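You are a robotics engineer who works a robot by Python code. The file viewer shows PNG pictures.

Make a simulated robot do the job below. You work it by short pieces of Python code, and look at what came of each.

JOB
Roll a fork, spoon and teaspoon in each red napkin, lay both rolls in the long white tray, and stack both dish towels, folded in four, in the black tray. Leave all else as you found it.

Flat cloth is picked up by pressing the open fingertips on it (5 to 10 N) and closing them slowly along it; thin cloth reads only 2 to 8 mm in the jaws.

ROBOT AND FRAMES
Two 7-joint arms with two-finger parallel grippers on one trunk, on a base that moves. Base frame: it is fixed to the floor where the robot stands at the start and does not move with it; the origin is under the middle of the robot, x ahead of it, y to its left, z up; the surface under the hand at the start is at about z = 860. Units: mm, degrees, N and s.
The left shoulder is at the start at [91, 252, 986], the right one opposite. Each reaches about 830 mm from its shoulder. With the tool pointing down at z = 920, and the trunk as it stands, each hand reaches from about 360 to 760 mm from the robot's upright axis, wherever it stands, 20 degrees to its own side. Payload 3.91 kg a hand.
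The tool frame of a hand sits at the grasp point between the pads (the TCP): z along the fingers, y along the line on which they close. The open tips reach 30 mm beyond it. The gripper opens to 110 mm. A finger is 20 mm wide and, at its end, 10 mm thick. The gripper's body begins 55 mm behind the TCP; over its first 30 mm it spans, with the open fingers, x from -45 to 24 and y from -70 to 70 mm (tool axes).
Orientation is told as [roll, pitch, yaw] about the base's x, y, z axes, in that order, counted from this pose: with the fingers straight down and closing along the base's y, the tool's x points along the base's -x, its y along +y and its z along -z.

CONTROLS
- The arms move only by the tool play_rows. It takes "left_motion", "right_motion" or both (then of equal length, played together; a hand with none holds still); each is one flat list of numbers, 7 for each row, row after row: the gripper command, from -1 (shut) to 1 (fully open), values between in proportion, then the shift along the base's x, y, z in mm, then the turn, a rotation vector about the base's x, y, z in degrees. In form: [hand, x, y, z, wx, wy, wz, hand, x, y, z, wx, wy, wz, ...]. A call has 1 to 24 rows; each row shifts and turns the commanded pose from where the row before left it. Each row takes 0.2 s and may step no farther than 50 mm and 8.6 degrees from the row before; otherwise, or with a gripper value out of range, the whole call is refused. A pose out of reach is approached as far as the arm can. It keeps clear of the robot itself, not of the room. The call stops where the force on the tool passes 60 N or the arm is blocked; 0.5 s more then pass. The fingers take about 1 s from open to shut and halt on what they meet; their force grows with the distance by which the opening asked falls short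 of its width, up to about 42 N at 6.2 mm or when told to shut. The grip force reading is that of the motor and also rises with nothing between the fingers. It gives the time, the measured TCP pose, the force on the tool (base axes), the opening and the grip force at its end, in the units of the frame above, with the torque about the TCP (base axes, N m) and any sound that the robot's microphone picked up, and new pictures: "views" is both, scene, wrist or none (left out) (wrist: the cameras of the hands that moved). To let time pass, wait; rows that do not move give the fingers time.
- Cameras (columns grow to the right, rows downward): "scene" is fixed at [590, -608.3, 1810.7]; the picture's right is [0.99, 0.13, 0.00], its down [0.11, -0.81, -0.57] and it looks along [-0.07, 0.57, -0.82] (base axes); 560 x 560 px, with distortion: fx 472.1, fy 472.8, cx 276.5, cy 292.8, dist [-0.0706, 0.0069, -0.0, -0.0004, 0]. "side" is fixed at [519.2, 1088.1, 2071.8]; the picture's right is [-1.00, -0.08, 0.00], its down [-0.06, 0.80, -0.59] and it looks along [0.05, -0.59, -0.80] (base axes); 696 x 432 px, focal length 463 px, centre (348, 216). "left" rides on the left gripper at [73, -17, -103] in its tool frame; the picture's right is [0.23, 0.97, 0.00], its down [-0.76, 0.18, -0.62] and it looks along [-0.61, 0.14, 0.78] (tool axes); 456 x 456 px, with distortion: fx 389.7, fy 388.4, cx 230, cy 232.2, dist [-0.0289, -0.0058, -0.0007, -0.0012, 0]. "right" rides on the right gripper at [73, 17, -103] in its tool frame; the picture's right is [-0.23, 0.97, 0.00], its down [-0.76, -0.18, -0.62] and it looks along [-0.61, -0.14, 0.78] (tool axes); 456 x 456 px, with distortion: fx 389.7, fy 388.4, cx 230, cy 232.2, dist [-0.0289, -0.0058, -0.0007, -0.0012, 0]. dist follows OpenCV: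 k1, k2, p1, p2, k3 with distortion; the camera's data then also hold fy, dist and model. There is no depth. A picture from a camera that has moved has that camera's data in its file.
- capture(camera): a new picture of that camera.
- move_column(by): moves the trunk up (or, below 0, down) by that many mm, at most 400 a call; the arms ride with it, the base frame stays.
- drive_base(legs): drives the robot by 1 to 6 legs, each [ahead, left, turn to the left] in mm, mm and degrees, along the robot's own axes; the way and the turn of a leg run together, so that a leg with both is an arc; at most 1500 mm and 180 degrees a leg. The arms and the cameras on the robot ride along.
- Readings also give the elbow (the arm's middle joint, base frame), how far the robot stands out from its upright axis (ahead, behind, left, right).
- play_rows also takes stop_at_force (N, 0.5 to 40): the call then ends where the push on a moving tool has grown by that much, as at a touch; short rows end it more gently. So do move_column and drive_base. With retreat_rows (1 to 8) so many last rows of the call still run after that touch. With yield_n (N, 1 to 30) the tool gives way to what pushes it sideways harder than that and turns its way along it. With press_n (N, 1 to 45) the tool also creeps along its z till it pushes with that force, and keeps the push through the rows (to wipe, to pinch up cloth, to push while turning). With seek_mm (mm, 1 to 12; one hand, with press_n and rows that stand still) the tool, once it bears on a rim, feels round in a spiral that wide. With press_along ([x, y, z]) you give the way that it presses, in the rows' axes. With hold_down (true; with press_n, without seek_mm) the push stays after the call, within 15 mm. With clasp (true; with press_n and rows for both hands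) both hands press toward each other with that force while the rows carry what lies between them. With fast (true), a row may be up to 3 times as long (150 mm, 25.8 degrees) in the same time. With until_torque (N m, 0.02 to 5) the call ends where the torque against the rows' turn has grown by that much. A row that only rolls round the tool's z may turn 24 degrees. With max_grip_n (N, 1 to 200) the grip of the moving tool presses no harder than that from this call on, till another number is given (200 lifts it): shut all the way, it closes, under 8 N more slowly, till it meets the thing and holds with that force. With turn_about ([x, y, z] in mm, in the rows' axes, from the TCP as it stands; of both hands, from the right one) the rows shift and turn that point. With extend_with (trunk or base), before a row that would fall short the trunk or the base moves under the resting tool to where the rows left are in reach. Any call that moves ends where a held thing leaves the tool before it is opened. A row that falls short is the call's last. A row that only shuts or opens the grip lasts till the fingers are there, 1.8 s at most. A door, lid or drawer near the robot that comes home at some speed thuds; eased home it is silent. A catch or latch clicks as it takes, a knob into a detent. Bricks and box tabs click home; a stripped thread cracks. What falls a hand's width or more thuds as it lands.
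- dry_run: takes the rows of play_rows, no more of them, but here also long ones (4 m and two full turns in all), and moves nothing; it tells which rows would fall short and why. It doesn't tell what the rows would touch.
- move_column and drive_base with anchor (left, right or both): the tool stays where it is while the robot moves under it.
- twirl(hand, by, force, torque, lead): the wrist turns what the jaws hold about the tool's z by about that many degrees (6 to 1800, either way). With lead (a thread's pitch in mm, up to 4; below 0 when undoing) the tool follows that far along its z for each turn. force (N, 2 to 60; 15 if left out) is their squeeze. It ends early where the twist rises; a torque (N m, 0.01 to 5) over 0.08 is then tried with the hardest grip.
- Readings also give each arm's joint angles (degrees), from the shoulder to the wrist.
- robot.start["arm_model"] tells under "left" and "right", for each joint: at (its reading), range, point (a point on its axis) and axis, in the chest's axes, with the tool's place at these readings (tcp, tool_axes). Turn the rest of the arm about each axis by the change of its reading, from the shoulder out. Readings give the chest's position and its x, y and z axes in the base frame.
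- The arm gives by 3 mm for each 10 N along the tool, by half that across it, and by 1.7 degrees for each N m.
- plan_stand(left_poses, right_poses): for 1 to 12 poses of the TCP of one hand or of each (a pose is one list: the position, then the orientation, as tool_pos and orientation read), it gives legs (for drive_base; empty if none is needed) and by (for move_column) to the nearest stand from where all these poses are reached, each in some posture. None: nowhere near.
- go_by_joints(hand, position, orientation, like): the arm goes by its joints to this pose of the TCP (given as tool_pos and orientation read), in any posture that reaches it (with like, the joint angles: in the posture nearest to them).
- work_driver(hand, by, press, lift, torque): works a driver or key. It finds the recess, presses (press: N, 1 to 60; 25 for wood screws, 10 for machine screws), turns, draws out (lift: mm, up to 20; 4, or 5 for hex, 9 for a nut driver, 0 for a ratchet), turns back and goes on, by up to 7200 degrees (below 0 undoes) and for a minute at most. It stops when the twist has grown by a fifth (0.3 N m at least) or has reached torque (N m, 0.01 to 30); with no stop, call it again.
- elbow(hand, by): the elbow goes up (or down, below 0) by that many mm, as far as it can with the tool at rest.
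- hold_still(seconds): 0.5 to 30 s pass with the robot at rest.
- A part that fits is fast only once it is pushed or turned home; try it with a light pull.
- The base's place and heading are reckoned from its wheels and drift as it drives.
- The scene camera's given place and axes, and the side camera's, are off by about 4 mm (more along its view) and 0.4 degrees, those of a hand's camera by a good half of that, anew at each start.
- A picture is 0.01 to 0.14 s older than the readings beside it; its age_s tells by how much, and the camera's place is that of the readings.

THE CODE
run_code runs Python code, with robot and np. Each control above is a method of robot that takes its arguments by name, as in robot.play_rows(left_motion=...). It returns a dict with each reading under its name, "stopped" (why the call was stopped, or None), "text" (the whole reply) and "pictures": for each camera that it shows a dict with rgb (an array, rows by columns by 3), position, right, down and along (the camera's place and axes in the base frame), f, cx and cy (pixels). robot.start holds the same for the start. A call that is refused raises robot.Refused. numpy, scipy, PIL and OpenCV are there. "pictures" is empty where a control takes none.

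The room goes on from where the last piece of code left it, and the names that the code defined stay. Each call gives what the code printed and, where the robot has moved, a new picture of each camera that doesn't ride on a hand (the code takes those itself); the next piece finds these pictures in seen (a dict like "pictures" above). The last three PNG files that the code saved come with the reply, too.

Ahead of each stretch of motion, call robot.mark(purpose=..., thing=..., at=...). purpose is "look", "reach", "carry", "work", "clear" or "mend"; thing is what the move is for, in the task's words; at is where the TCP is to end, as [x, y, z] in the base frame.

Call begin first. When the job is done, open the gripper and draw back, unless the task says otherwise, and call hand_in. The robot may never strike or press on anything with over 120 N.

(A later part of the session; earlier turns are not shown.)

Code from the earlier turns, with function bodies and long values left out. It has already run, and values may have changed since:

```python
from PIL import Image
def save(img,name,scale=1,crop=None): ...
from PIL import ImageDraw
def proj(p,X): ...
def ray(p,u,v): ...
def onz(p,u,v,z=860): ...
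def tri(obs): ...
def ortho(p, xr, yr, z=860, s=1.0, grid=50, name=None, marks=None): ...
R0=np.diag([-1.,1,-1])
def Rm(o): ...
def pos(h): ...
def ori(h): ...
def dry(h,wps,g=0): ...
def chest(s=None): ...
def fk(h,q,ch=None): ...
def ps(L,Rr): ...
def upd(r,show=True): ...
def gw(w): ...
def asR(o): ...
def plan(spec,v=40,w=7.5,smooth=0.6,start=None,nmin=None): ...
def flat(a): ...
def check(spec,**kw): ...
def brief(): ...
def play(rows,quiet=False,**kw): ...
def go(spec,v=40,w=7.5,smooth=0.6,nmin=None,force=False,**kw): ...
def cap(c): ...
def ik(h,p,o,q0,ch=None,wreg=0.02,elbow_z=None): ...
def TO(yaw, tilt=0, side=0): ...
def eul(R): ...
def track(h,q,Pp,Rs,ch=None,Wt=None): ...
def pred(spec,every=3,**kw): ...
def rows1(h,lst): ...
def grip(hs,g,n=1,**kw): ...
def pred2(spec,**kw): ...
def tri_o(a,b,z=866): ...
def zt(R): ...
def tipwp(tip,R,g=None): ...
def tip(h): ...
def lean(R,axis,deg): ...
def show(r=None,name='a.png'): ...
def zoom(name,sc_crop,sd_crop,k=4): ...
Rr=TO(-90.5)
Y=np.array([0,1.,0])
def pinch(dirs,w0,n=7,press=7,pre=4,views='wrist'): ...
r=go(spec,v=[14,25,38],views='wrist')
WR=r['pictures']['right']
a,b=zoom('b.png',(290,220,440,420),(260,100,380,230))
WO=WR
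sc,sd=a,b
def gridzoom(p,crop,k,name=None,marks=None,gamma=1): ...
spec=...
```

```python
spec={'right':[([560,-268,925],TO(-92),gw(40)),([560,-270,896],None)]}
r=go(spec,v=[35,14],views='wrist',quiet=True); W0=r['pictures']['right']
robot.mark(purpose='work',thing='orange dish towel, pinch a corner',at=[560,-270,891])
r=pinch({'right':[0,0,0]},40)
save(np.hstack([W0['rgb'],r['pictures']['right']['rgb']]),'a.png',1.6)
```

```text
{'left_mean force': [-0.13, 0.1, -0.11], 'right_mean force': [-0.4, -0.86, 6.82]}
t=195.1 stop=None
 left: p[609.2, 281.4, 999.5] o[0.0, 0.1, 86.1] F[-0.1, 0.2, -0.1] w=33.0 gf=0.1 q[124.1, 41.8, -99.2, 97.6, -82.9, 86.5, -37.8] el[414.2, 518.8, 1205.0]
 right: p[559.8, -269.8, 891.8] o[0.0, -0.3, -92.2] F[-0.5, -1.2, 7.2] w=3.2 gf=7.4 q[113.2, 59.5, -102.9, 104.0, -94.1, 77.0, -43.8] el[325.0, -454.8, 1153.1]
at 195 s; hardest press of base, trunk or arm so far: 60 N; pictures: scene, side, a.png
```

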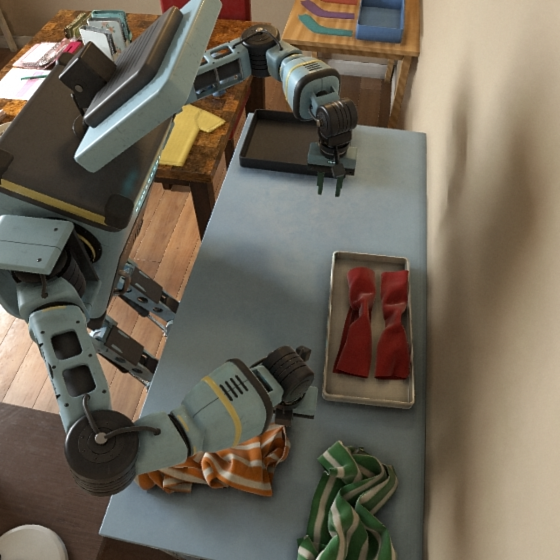

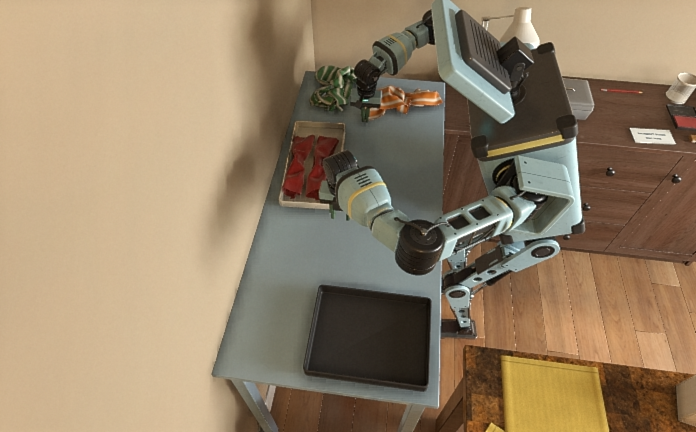

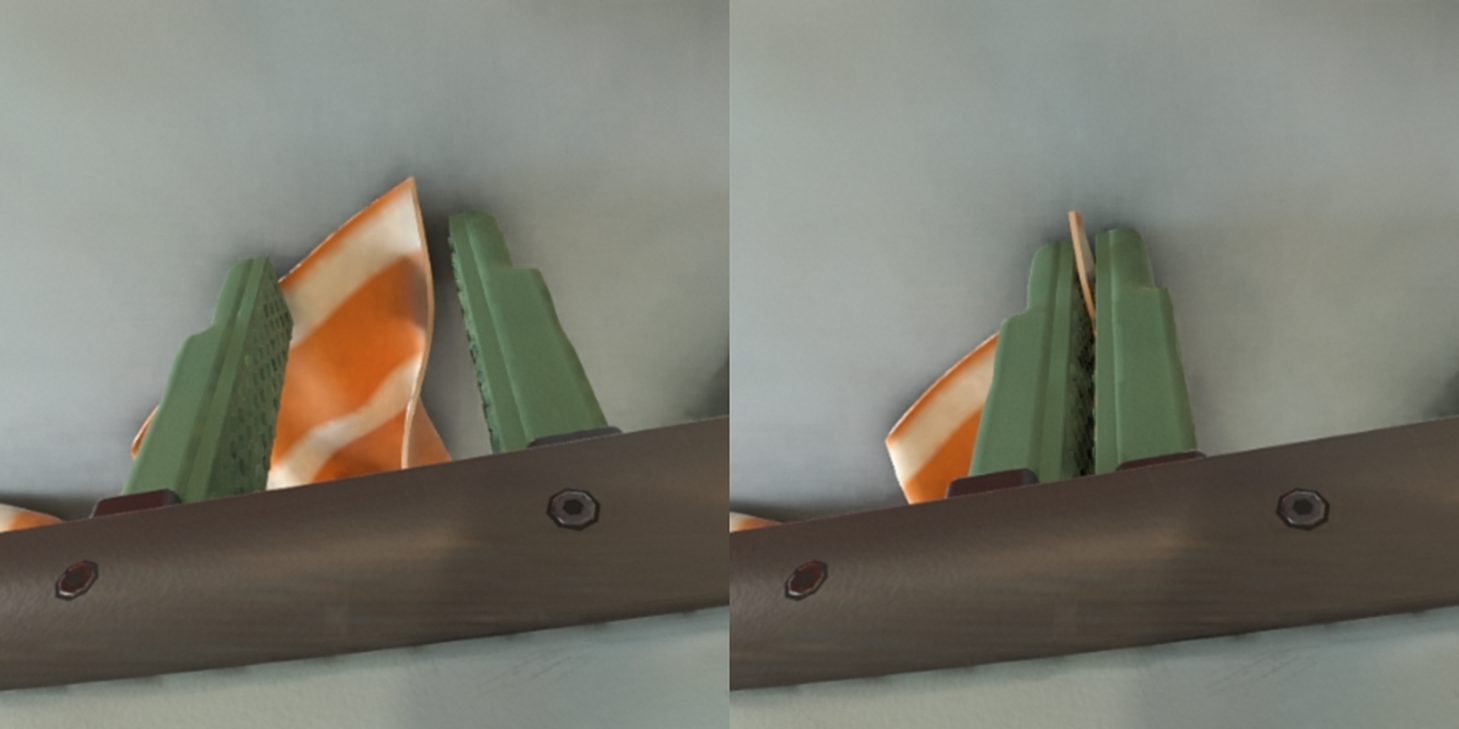

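```python
spec={'right':[([556,-275,1000],TO(-92,-8)),([535,-270,1180],TO(-90,-38)),([520,-150,1350],TO(-90,-68)),([510,-40,1450],TO(-90,-85))],
      'left':[([595,290,1020],TO(87,-15)),([565,300,1070],TO(88,-40)),([530,295,1130],TO(90,-65)),([510,270,1170],TO(90,-85),gw(70))]}
pred2(spec)
robot.mark(purpose='work',thing='orange dish towel, lift by its corner to open it',at=[510,-40,1450])
r=go(spec,v=28)
r=upd(robot.hold_still(seconds=1.0),False); brief()
WL,WR=show(None)
```

```text
right az -66 -47 lamp 166 minelz 1154 margins [ 31.  71.  44.  39.  70.  23. 116.] end [139.  48. -69.  93. -21.  53. -35.] [ 349. -410. 1275.] maxerr 0.2
left az 36 70 lamp 750 minelz 1150 margins [46. 65. 48. 28. 81. 29. 95.] end [103.  76. -73. 116. -12.  50. -77.] [ 261.  638. 1150.] maxerr 0.1
t=200.4 stop=None
 left: p[510.9, 270.0, 1169.5] o[-0.4, 84.6, 89.4] F[-0.2, -0.3, -0.9] w=70.0 gf=0.0 q[102.0, 75.4, -72.1, 116.0, -12.9, 50.4, -76.4] el[261.8, 637.0, 1150.1]
 right: p[509.4, -40.7, 1448.1] o[0.0, 84.9, -89.9] F[-0.2, -2.6, -0.8] w=3.2 gf=6.4 q[138.1, 47.8, -68.9, 93.3, -21.6, 52.9, -35.4] el[350.1, -411.1, 1274.0]
t=201.4 stop=None
 left: p[511.1, 270.1, 1169.8] o[-0.3, 84.6, 89.5] F[-0.4, -0.3, -1.0] w=70.0 gf=0.0 q[102.1, 75.4, -72.0, 115.9, -12.9, 50.4, -76.3] el[261.8, 637.0, 1150.1]
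 right: p[509.5, -41.0, 1448.1] o[0.4, 84.9, -89.5] F[-0.1, -2.7, -0.8] w=3.2 gf=6.9 q[138.1, 47.8, -68.9, 93.4, -21.6, 52.9, -35.4] el[350.1, -411.0, 1273.2]
at 202 s; hardest press of base, trunk or arm so far: 60 N; pictures: scene, side, a.png
```

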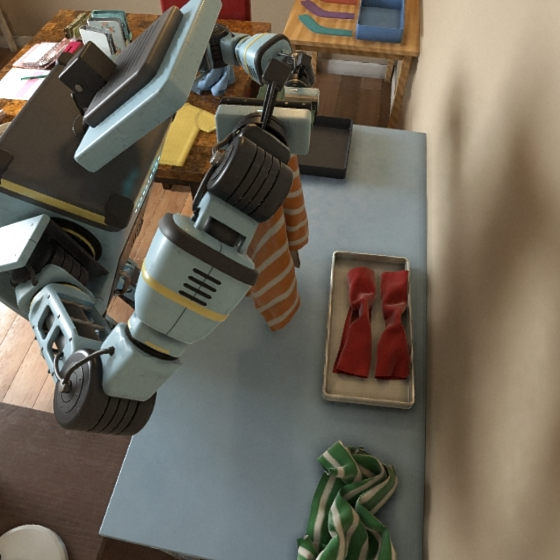

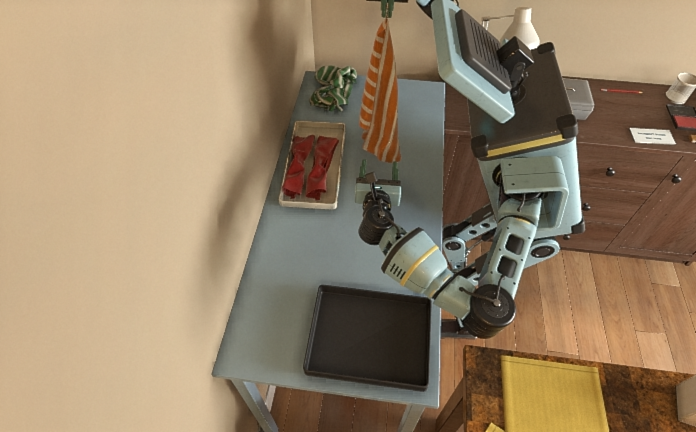

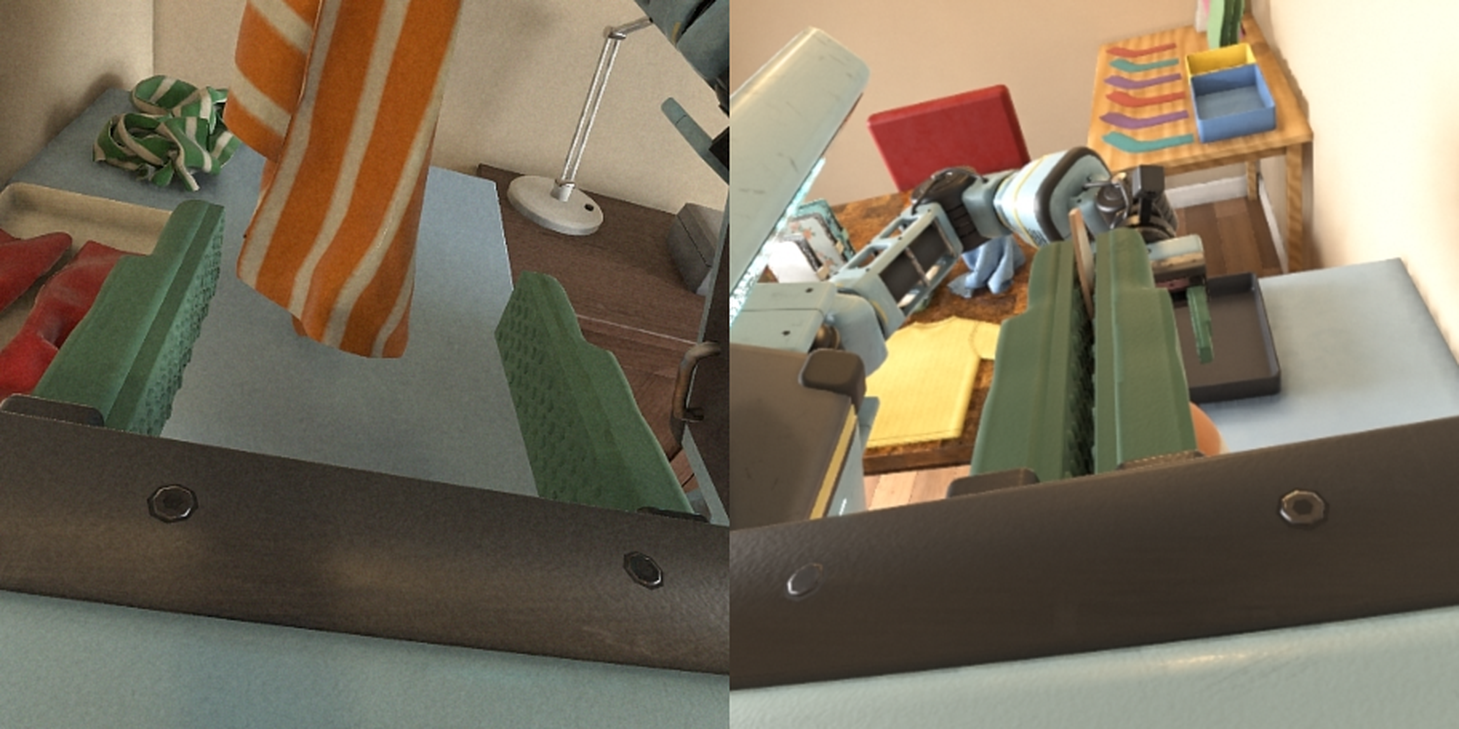

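```python
sc,sd=cap('scene'),cap('side'); WL=cap('left')
gridzoom(WL,(120,0,300,240),4,'a.png');
gridzoom(sd,(345,0,425,175),6,'b.png');
gridzoom(sc,(235,145,320,340),6,'c.png');
```

```text
at 204 s; hardest press of base, trunk or arm so far: 60 N; pictures: a.png, b.png, c.png
```

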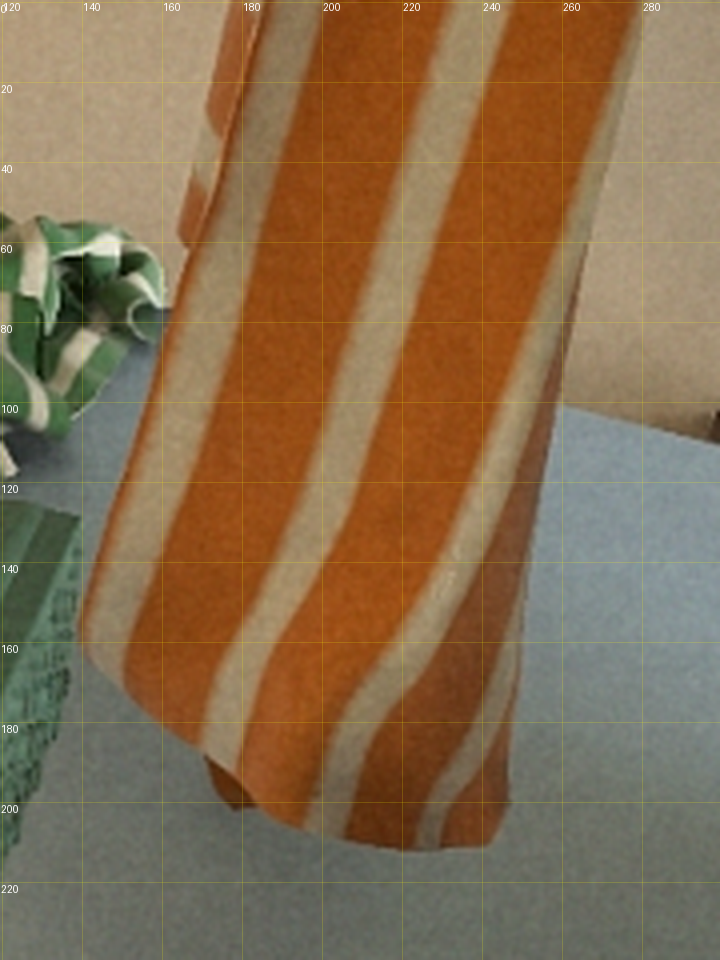

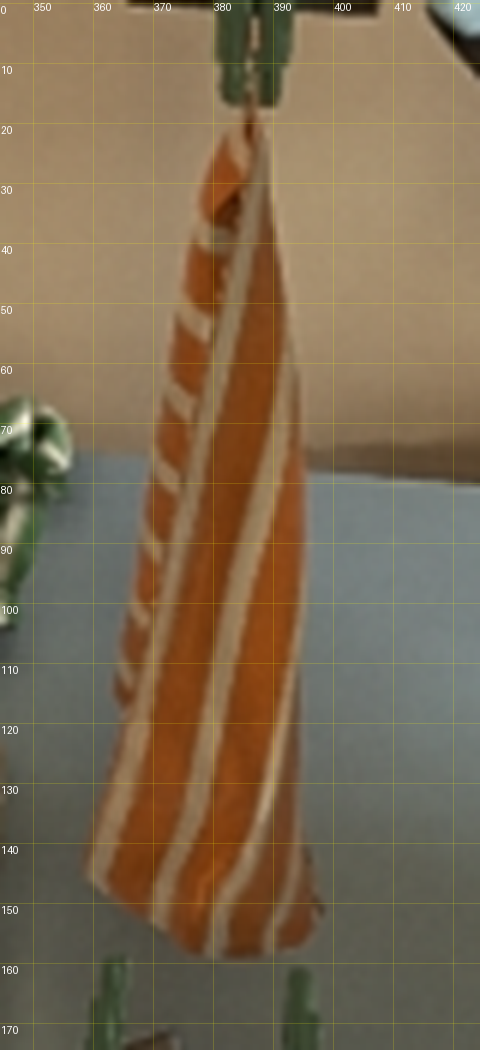

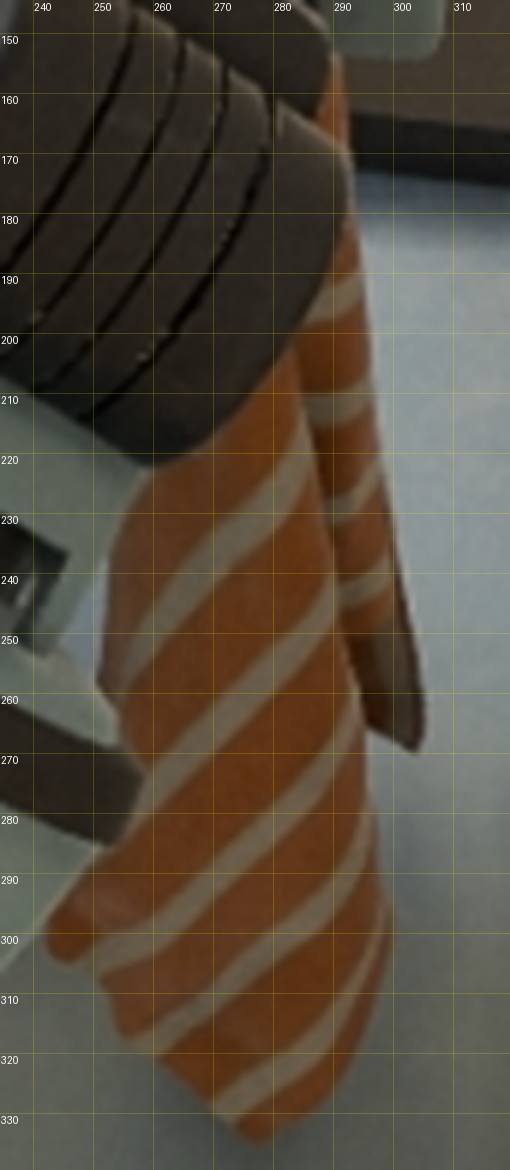

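```python
r=upd(robot.hold_still(seconds=3.0),False)
W1=cap('left'); sd=cap('side'); sc=cap('scene'); WL=cap('left')
print(np.abs(W1['rgb'].astype(int)-WL['rgb']).mean())
A=gridzoom(W1,(120,0,300,240),3.5); B=gridzoom(WL,(120,0,300,240),3.5); save(np.hstack([A,B]),'a.png')
gridzoom(sd,(345,80,425,175),9,'b.png');
gridzoom(sc,(235,200,320,340),6,'c.png');
```

```text
3.0774725556581513
at 209 s; hardest press of base, trunk or arm so far: 60 N; pictures: scene, side, a.png, b.png, c.png
```

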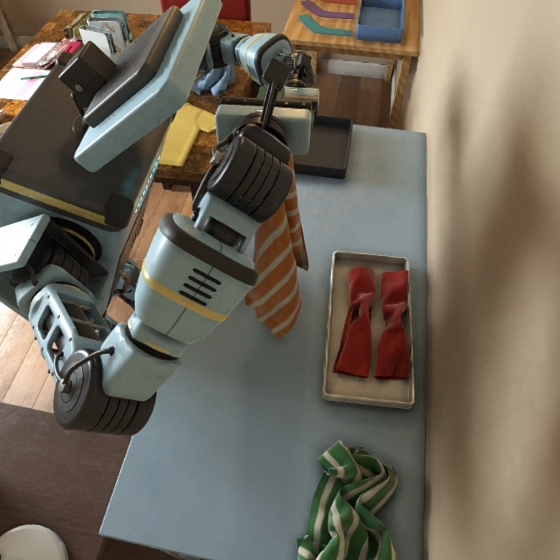

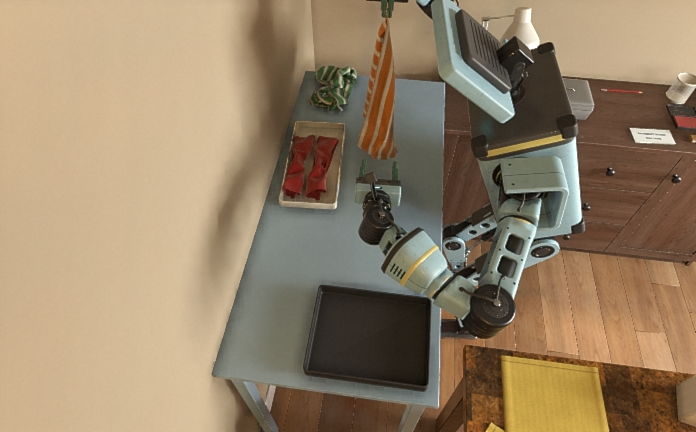

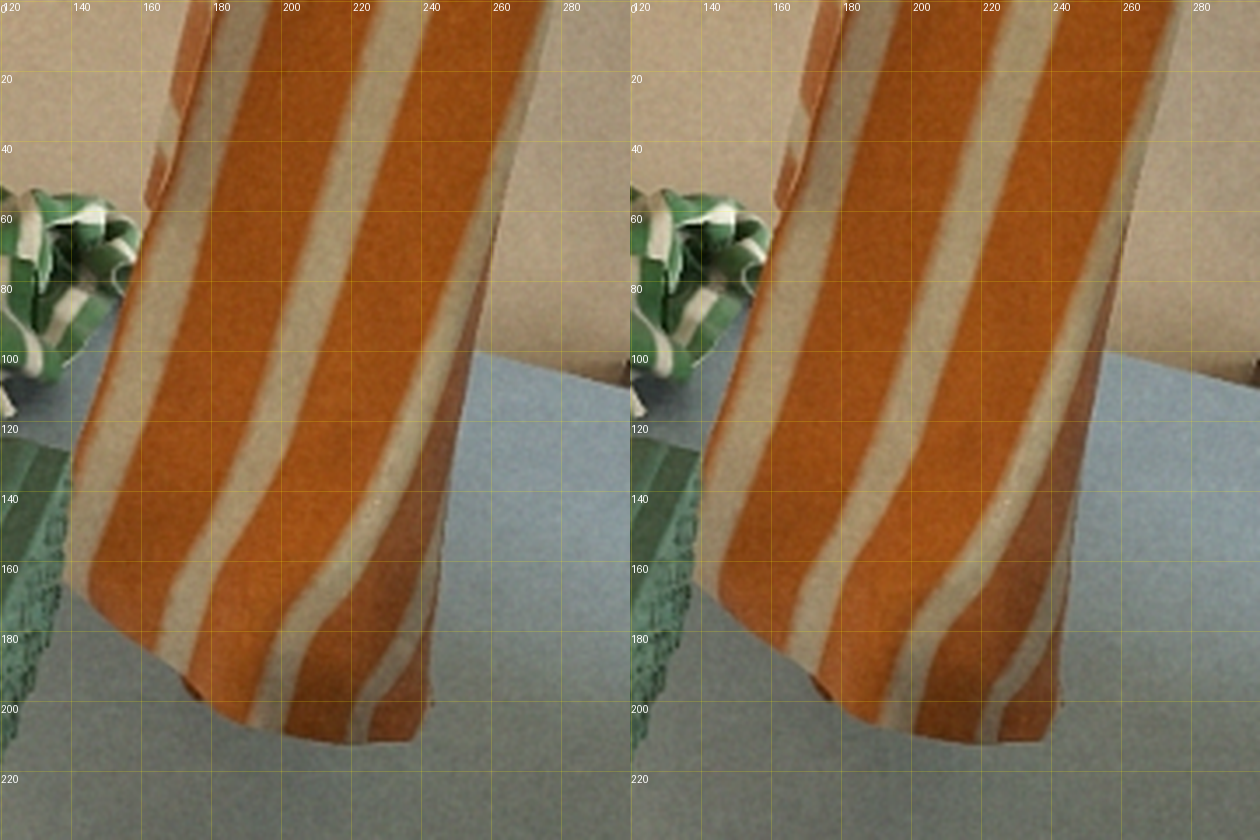

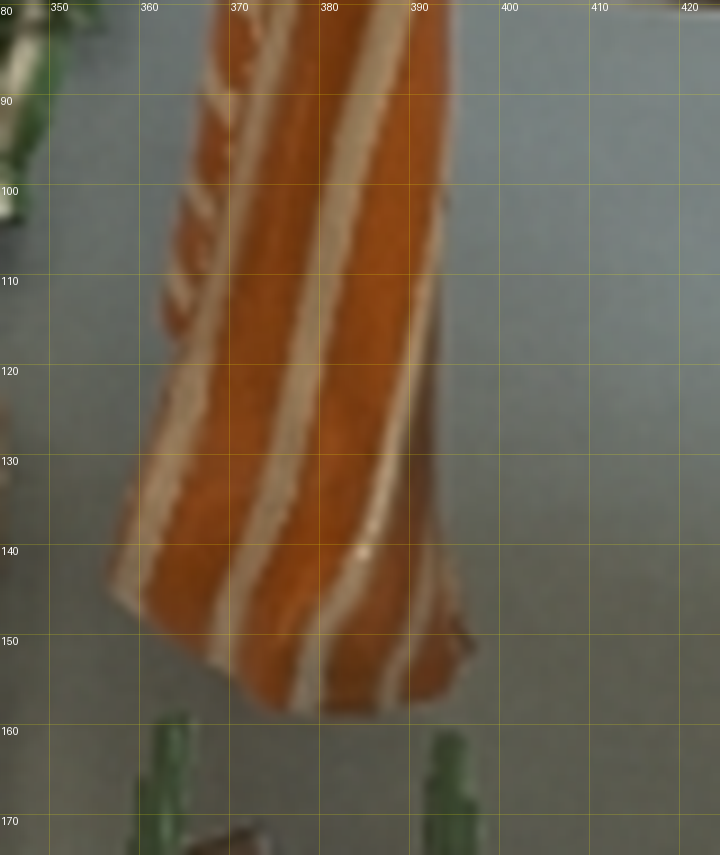

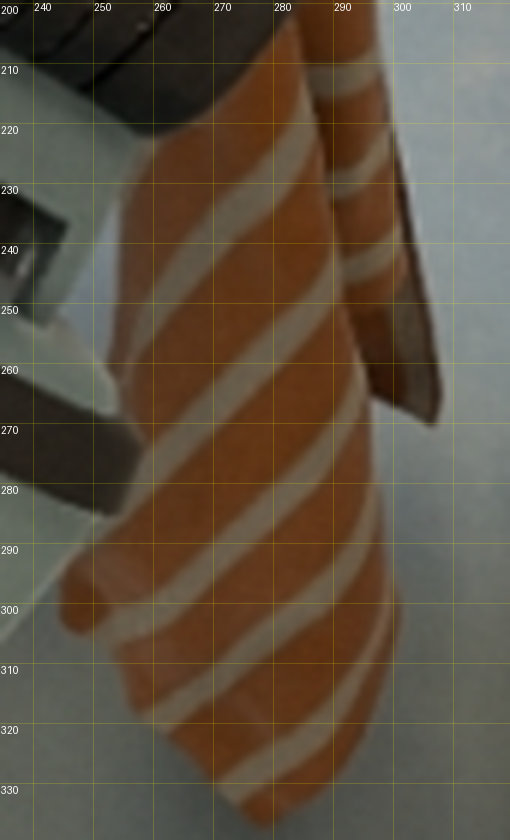

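```python
print('corner',tri([(sd,356.3,145),(sc,307,270)]), tri([(sd,356.3,145),(WL,135,162)]), tri([(sc,307,270),(WL,135,162)]))
for nm,w_,s_ in [('s1 inner',(145,169),(359.8,147.5)),('s2',(169,189),(369,153.5)),('s3',(196,208),(378.3,158.3)),('s4',(222,212),(387.5,158))]:
    X,e=tri([(WL,*w_),(sd,*s_)]); print(nm,X.round(0),np.round(e,1),proj(sc,X).round(0))
print('other corner',tri([(sd,363.3,117.3),(WL,162,60)]))
print('lowest',onz(sc,278,337,900), tip('right'))
print('tips in side',proj(sd,tip('right')),proj(sd,tip('left')))
```

```text
corner (array([ 574.93261623,   16.23851116, 1007.14103964]), [1.0471267586888222, 1.0471267586888868]) (array([579.13408946,   7.90921749, 996.77667046]), [3.03116401550741, 3.0311640155072586]) (array([ 576.97095446,   19.54542918, 1003.45147684]), [3.1864261393548716, 3.186426139355079])
s1 inner [567.  19. 998.] [2.6 2.6] [304. 272.]
s2 [537.  32. 987.] [3.5 3.5] [290. 268.]
s3 [504.  15. 951.] [2.3 2.3] [275. 283.]
s4 [472.   1. 940.] [1.3 1.3] [260. 289.]
other corner (array([ 5.61536392e+02, -5.20119728e-01,  1.10911962e+03]), [4.555117840358304, 4.555117840358312])
lowest [525.73407426 -94.90935593 900.        ] [ 509.44867656  -11.01880631 1445.43323608]
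tips in side [386.14742802  12.60343154] [375.88796102 163.03846012]
at 209 s; hardest press of base, trunk or arm so far: 60 N; pictures: none, as the robot has not moved
```

```python
RR=TO(-60,-85); RL=TO(40,-65)
spec={'right':[tipwp([475,35,1465],RR)],'left':[([610,180,1085],RL,gw(70))]}
pred2(spec)
B=np.array([519,93,1022.])
s2={'right':spec['right']+[(None,)],'left':spec['left']+[(B,RL)]}
pred2(s2); print(check(s2))
robot.mark(purpose='reach',thing='orange dish towel, second corner',at=[519,93,1030])
r=go(spec,v=14,w=4)
r=upd(robot.hold_still(seconds=4.0),False)
sd=cap('side'); sc=cap('scene'); WL=cap('left')
gridzoom(WL,(60,0,400,300),3,'a.png');
gridzoom(sd,(345,80,440,195),8,'b.png');
gridzoom(sc,(215,160,320,320),6,'c.png');
```

```text
right az -47 -26 lamp 219 minelz 1273 margins [ 32.  51.  78.  51. 142.  38. 125.] end [134.  28. -62.  73.  -9.  77. -47.] [ 416. -317. 1282.] maxerr 0.2
left az 17 69 lamp 750 minelz 1140 margins [ 59.  47.  65.  28. 132.   6.  77.] end [111.  24. -82.  54. -32. 109. -95.] [ 464.  424. 1150.] maxerr 0.3
right az -47 -26 lamp 219 minelz 1273 margins [ 32.  51.  78.  51. 142.  38. 125.] end [134.  28. -62.  72.  -9.  77. -47.] [ 416. -317. 1282.] maxerr 0.0
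left az 19 69 lamp 750 minelz 1110 margins [ 60.  48.  63.  28. 129.   8.  78.] end [103.  27. -84.  82. -35.  85. -88.] [ 454.  441. 1110.] maxerr 0.3
every row is in reach
t=212.1 stop=None
 left: p[609.9, 179.9, 1085.6] o[0.5, 65.4, 40.6] F[-0.6, -0.4, -2.1] w=70.0 gf=0.0 q[110.5, 23.6, -81.5, 54.0, -31.6, 108.6, -94.3] el[464.2, 424.0, 1148.1]
 right: p[490.0, 8.6, 1467.8] o[1.7, 85.1, -58.5] F[-0.2, -3.1, 0.1] w=3.2 gf=6.9 q[133.6, 27.7, -60.9, 72.6, -10.3, 77.3, -46.2] el[417.9, -315.9, 1279.9]
at 216 s; hardest press of base, trunk or arm so far: 60 N; pictures: scene, side, a.png, b.png, c.png
```

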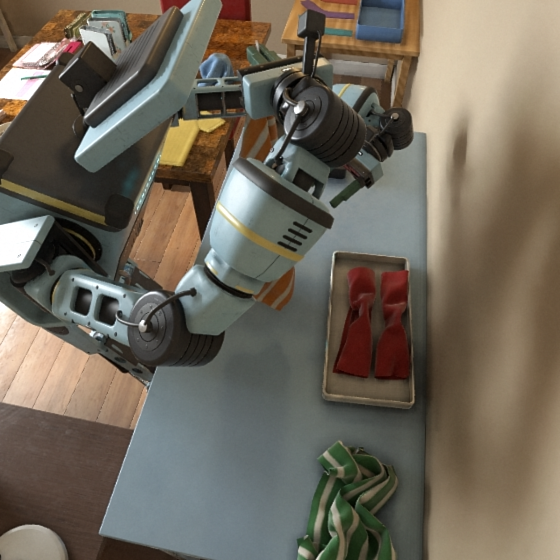

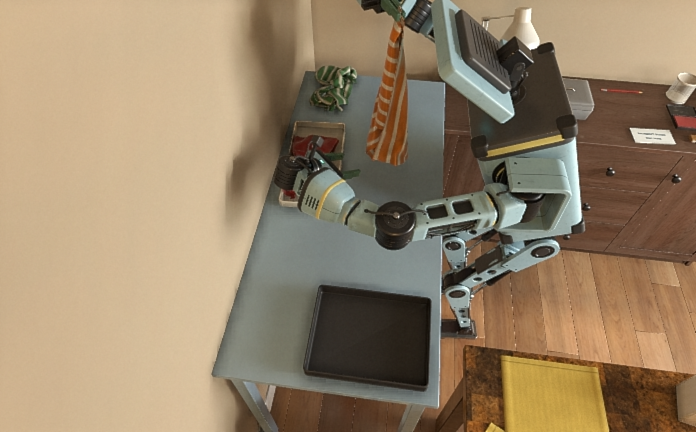

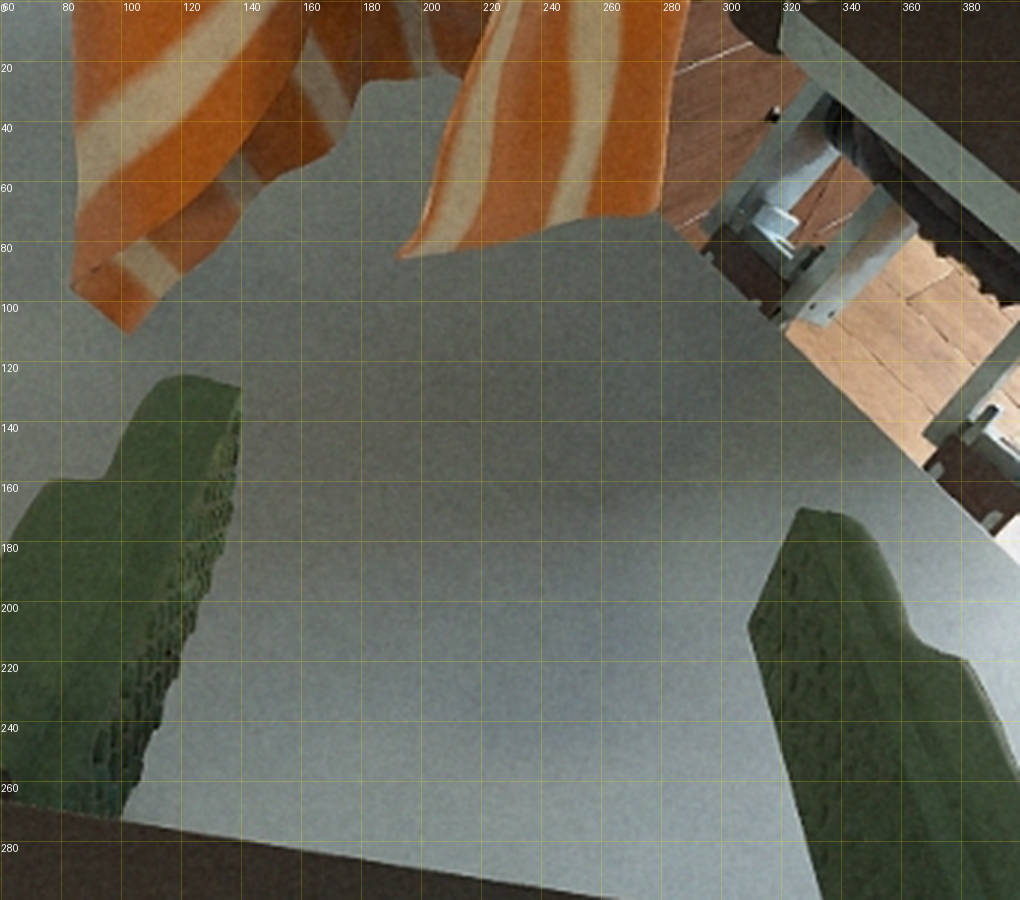

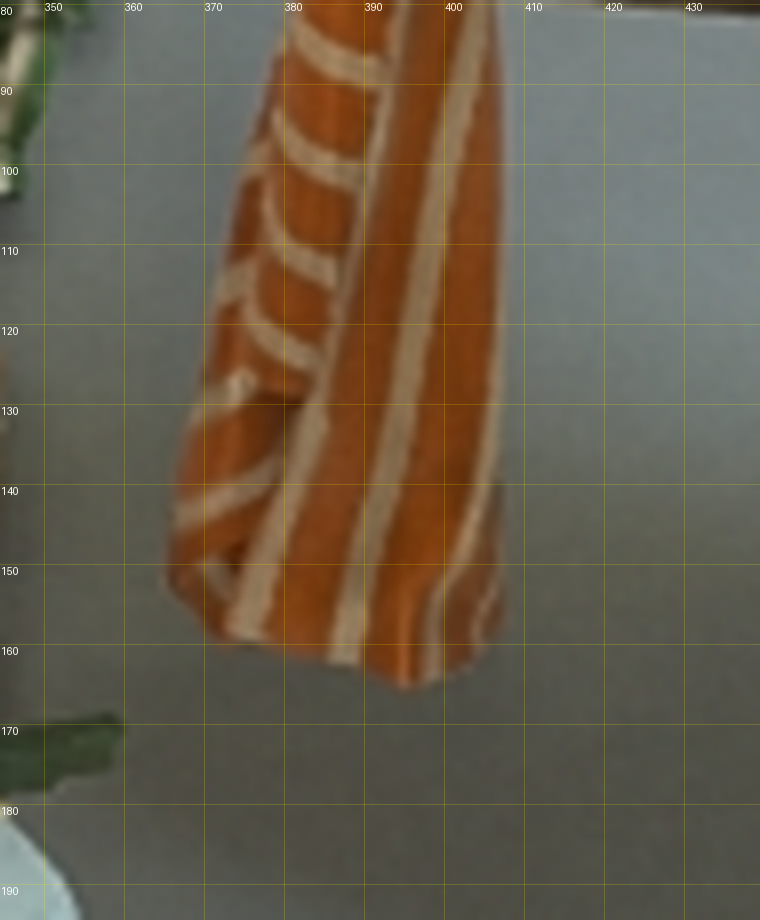

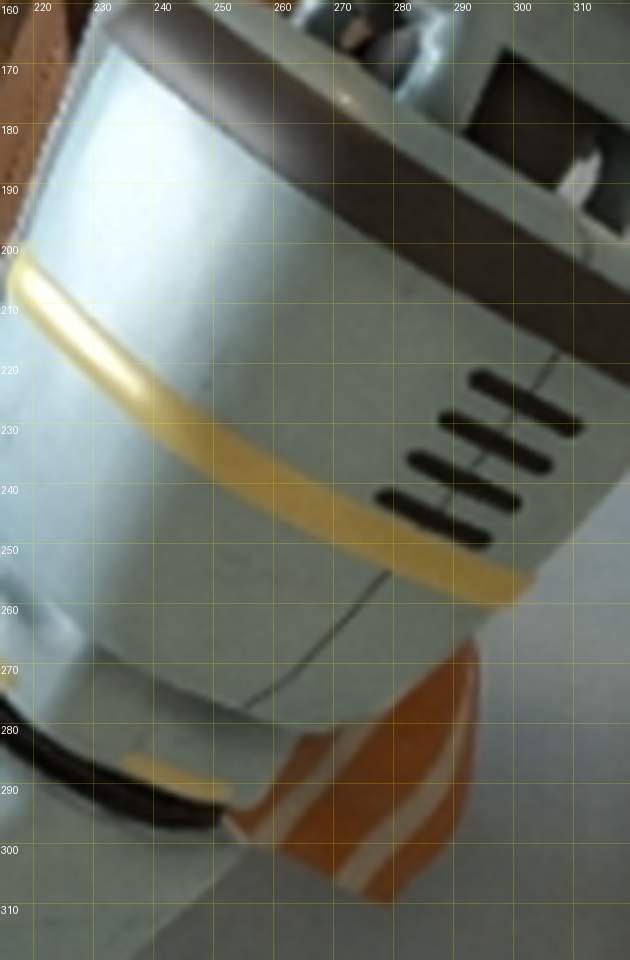

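```python
def intool(h,X): return ((Rm(ori(h)).as_matrix()@R0).T@(np.array(X)-pos(h))).round(1)
for nm,w_,s_ in [('corner',(191,85),(372.5,158.7)),('s1 inner',(211,83),(377,160)),('s2',(246,74),(387.3,162.3)),('bend',(278,70),(394.5,165))]:
    X,e=tri([(WL,*w_),(sd,*s_)]); Xw=WL['position']+ray(WL,*w_)*((X-WL['position'])@ray(WL,*w_)); print(nm,X.round(0),np.round(e,1),Xw.round(0),intool('left',Xw))
# offset between the side camera and the left hand's frame, from the finger tip
Tm=Rm(ori('left')).as_matrix()@R0
for s in(-1,1): print(proj(sd,pos('left')+Tm@np.array([0,s*40,30])))
W2=cap('left'); print(np.abs(W2['rgb'][:120].astype(int)-WL['rgb'][:120]).mean())
gridzoom(sd,(325,140,385,195),12,'b.png',marks=[pos('left')+Tm@np.array([x,s*40,30]) for s in(-1,1) for x in(-10,10)]);
gridzoom(W2,(160,0,300,120),6,'a.png');
```

```text
corner [ 521.   75. 1010.] [0.3 0.3] [ 521.   75. 1010.] [-11.9 -22.6 154.4]
s1 inner [ 507.   80. 1009.] [0.3 0.3] [ 507.   80. 1009.] [-10.1 -10.1 162.1]
s2 [ 474.   83. 1004.] [0.6 0.6] [ 474.   83. 1004.] [ -5.3  13.6 184.8]
bend [ 451.   94. 1006.] [0.4 0.4] [ 452.   94. 1006.] [  0.5  36.6 193.5]
[340.96732908 155.94686403]
[356.96395036 172.20972804]
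13.256341374269006
at 216 s; hardest press of base, trunk or arm so far: 60 N; pictures: b.png, a.png
```

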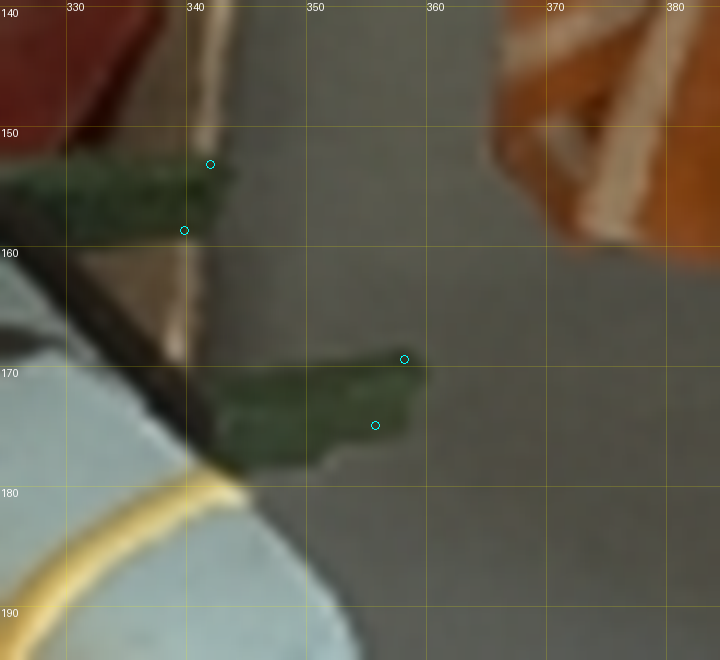

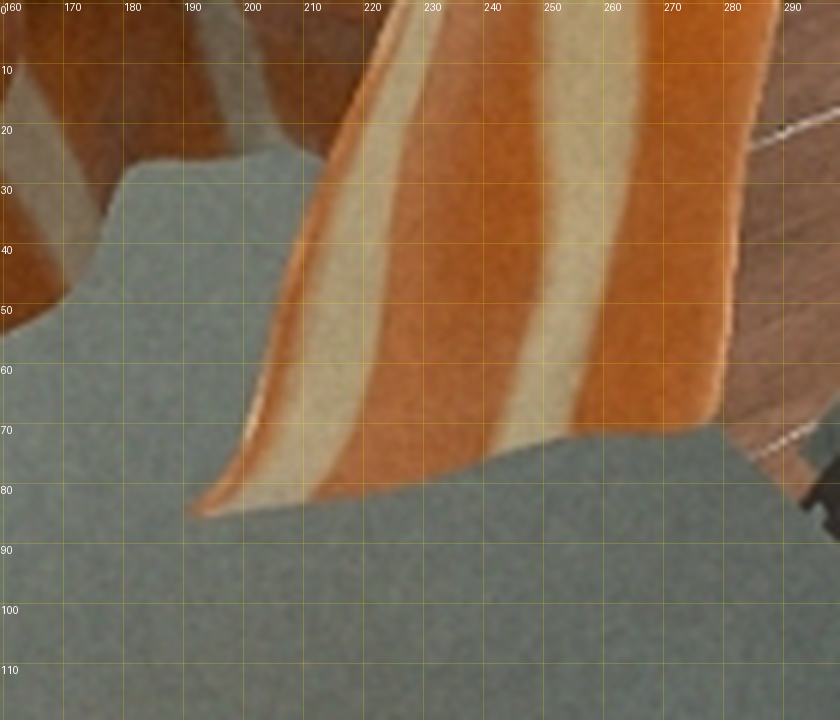

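```python
RL=TO(22,-64); Tg=np.array([495,82,1020.])
spec={'left':[tipwp(Tg-62*zt(RL),RL,gw(56))]}
s2={'left':spec['left']+[tipwp(Tg,RL)]}; pred2(s2); print(check(s2))
r=go(spec,v=20,w=5,views='wrist')
W3=r['pictures']['left']; sd=cap('side')
gridzoom(W3,(100,0,380,260),3.5,'a.png',marks=[[526,80,1013],[521,75,1010]]);
gridzoom(sd,(335,120,415,195),10,'b.png');
```

```text
left az 6 17 lamp 750 minelz 1119 margins [ 60.  35.  63.  51. 129.   1.  71.] end [106.  17. -84.  69. -35. 103. -96.] [ 471.  385. 1119.] maxerr 0.1
every row is in reach
t=217.8 stop=None
 left: p[571.0, 112.8, 1059.6] o[-0.5, 63.8, 21.3] F[-0.5, -0.3, -1.7] w=55.0 gf=0.0 q[109.0, 11.3, -82.7, 51.4, -36.1, 115.2, -101.4] el[477.1, 354.1, 1138.0]
 right: p[489.8, 9.0, 1467.7] o[1.7, 85.1, -58.5] F[-0.1, -3.3, -0.2] w=3.2 gf=7.1 q[133.6, 27.7, -60.9, 72.7, -10.3, 77.2, -46.2] el[416.9, -315.8, 1280.1]
at 218 s; hardest press of base, trunk or arm so far: 60 N; pictures: scene, side, a.png, b.png
```

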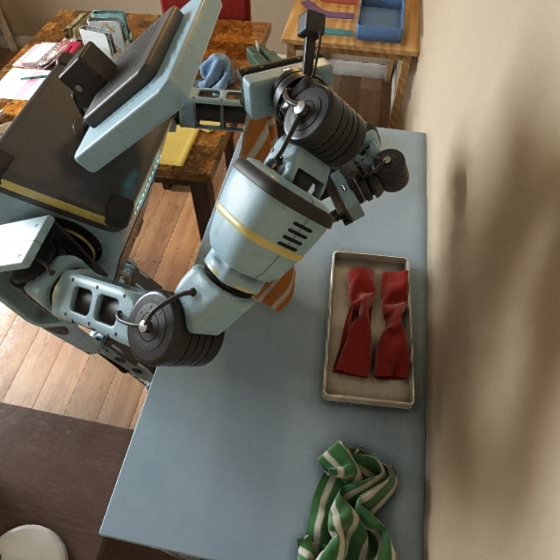

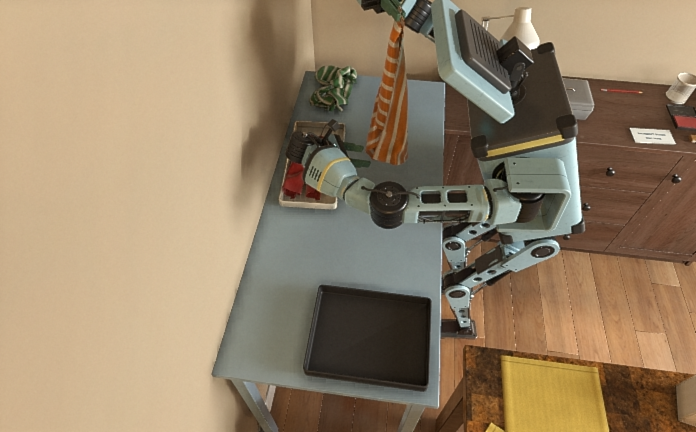

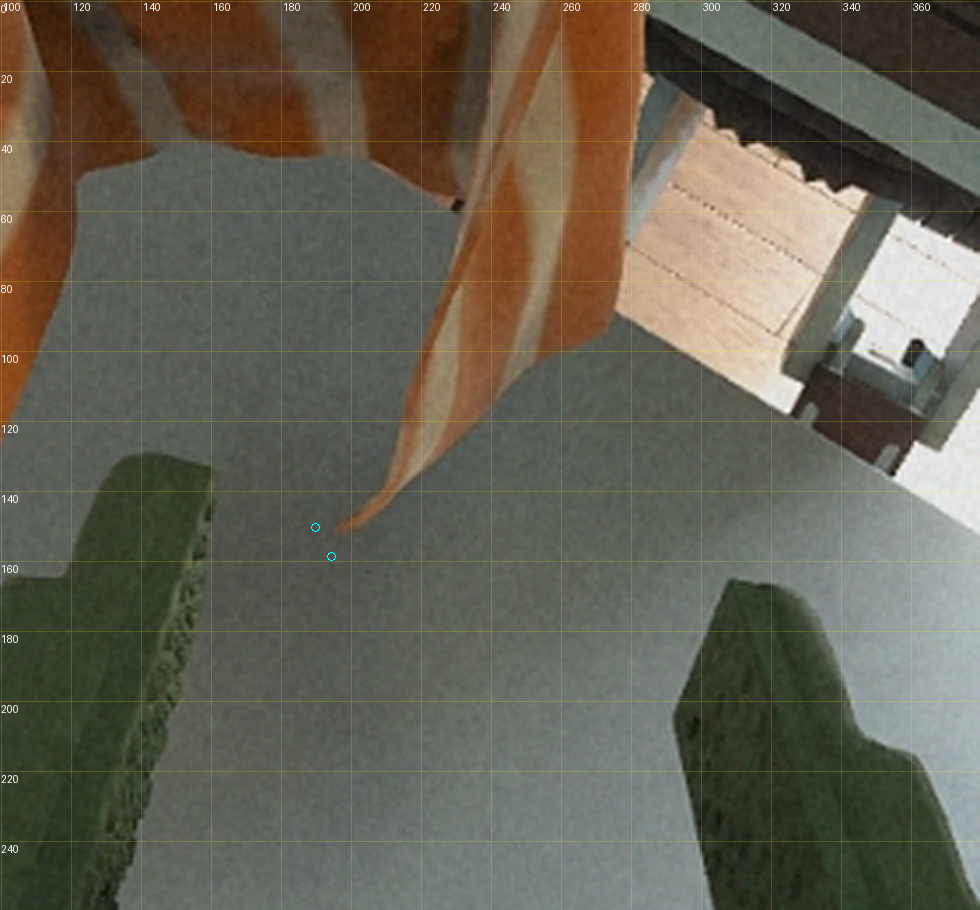

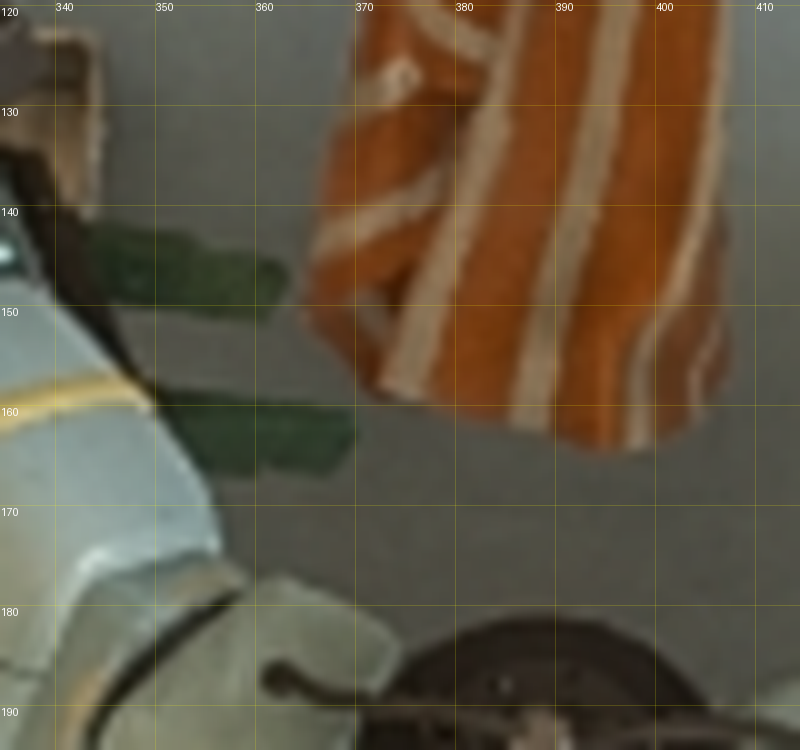

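```python
C,e=tri([(WL,191,85),(W3,195.5,151)]); print(C.round(1),e,intool('left',C))
X,e=tri([(WL,211,83),(W3,226,130)]); print(X.round(1),e,intool('left',X))
X,e=tri([(WL,246,74),(W3,246,107)]); print(X.round(1),e,intool('left',X))
X,e=tri([(WL,278,70),(W3,274,94)]); print(X.round(1),e,intool('left',X))
```

```text
[ 524.6   79.1 1016. ] [0.5883785462148914, 0.5883785462149467] [-14.6 -13.9  69.1]
[ 512.3   86.7 1021. ] [3.7635379748681226, 3.763537974868167] [-6.3 -2.4 74.6]
[ 476.    85.  1007.2] [1.1195883759162262, 1.1195883759162524] [ -3.5   9.6 111.5]
[ 450.9   93.5 1004.3] [0.5677019418566881, 0.5677019418567679] [  2.9  26.8 130.9]
at 218 s; hardest press of base, trunk or arm so far: 60 N; pictures: none, as the robot has not moved
```

```python
Tm=Rm(ori('left')).as_matrix()@R0
tgt=pos('left')+Tm@np.array([-2,-2,68])
r=go({'left':[(tgt,RL)]},v=16,views='wrist',quiet=True); W0=r['pictures']['left']
r=play(rows1('left',[[gw(40),0,0,0],[gw(24),0,0,0],[gw(10),0,0,0],[-1,0,0,0],[-1,0,0,0]]),views='wrist')
save(np.hstack([W0['rgb'],r['pictures']['left']['rgb']]),'a.png',1.6)
gridzoom(cap('side'),(335,100,425,195),8,'b.png');
```

```text
{'left_mean force': [-0.46, -0.35, -1.87], 'right_mean force': [-0.1, -3.53, -0.04]}
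t=226.2 stop=None
 left: p[516.1, 88.8, 1028.6] o[-0.2, 64.3, 22.2] F[-0.4, -0.5, -1.7] w=2.0 gf=9.9 q[105.2, 16.7, -84.3, 70.2, -35.4, 102.1, -96.0] el[470.1, 386.0, 1116.1]
 right: p[489.8, 8.6, 1467.7] o[1.8, 85.1, -58.5] F[-0.2, -3.5, 0.0] w=3.2 gf=7.0 q[133.6, 27.8, -60.9, 72.7, -10.3, 77.2, -46.2] el[416.9, -315.8, 1280.1]
at 226 s; hardest press of base, trunk or arm so far: 60 N; pictures: scene, side, a.png, b.png
```

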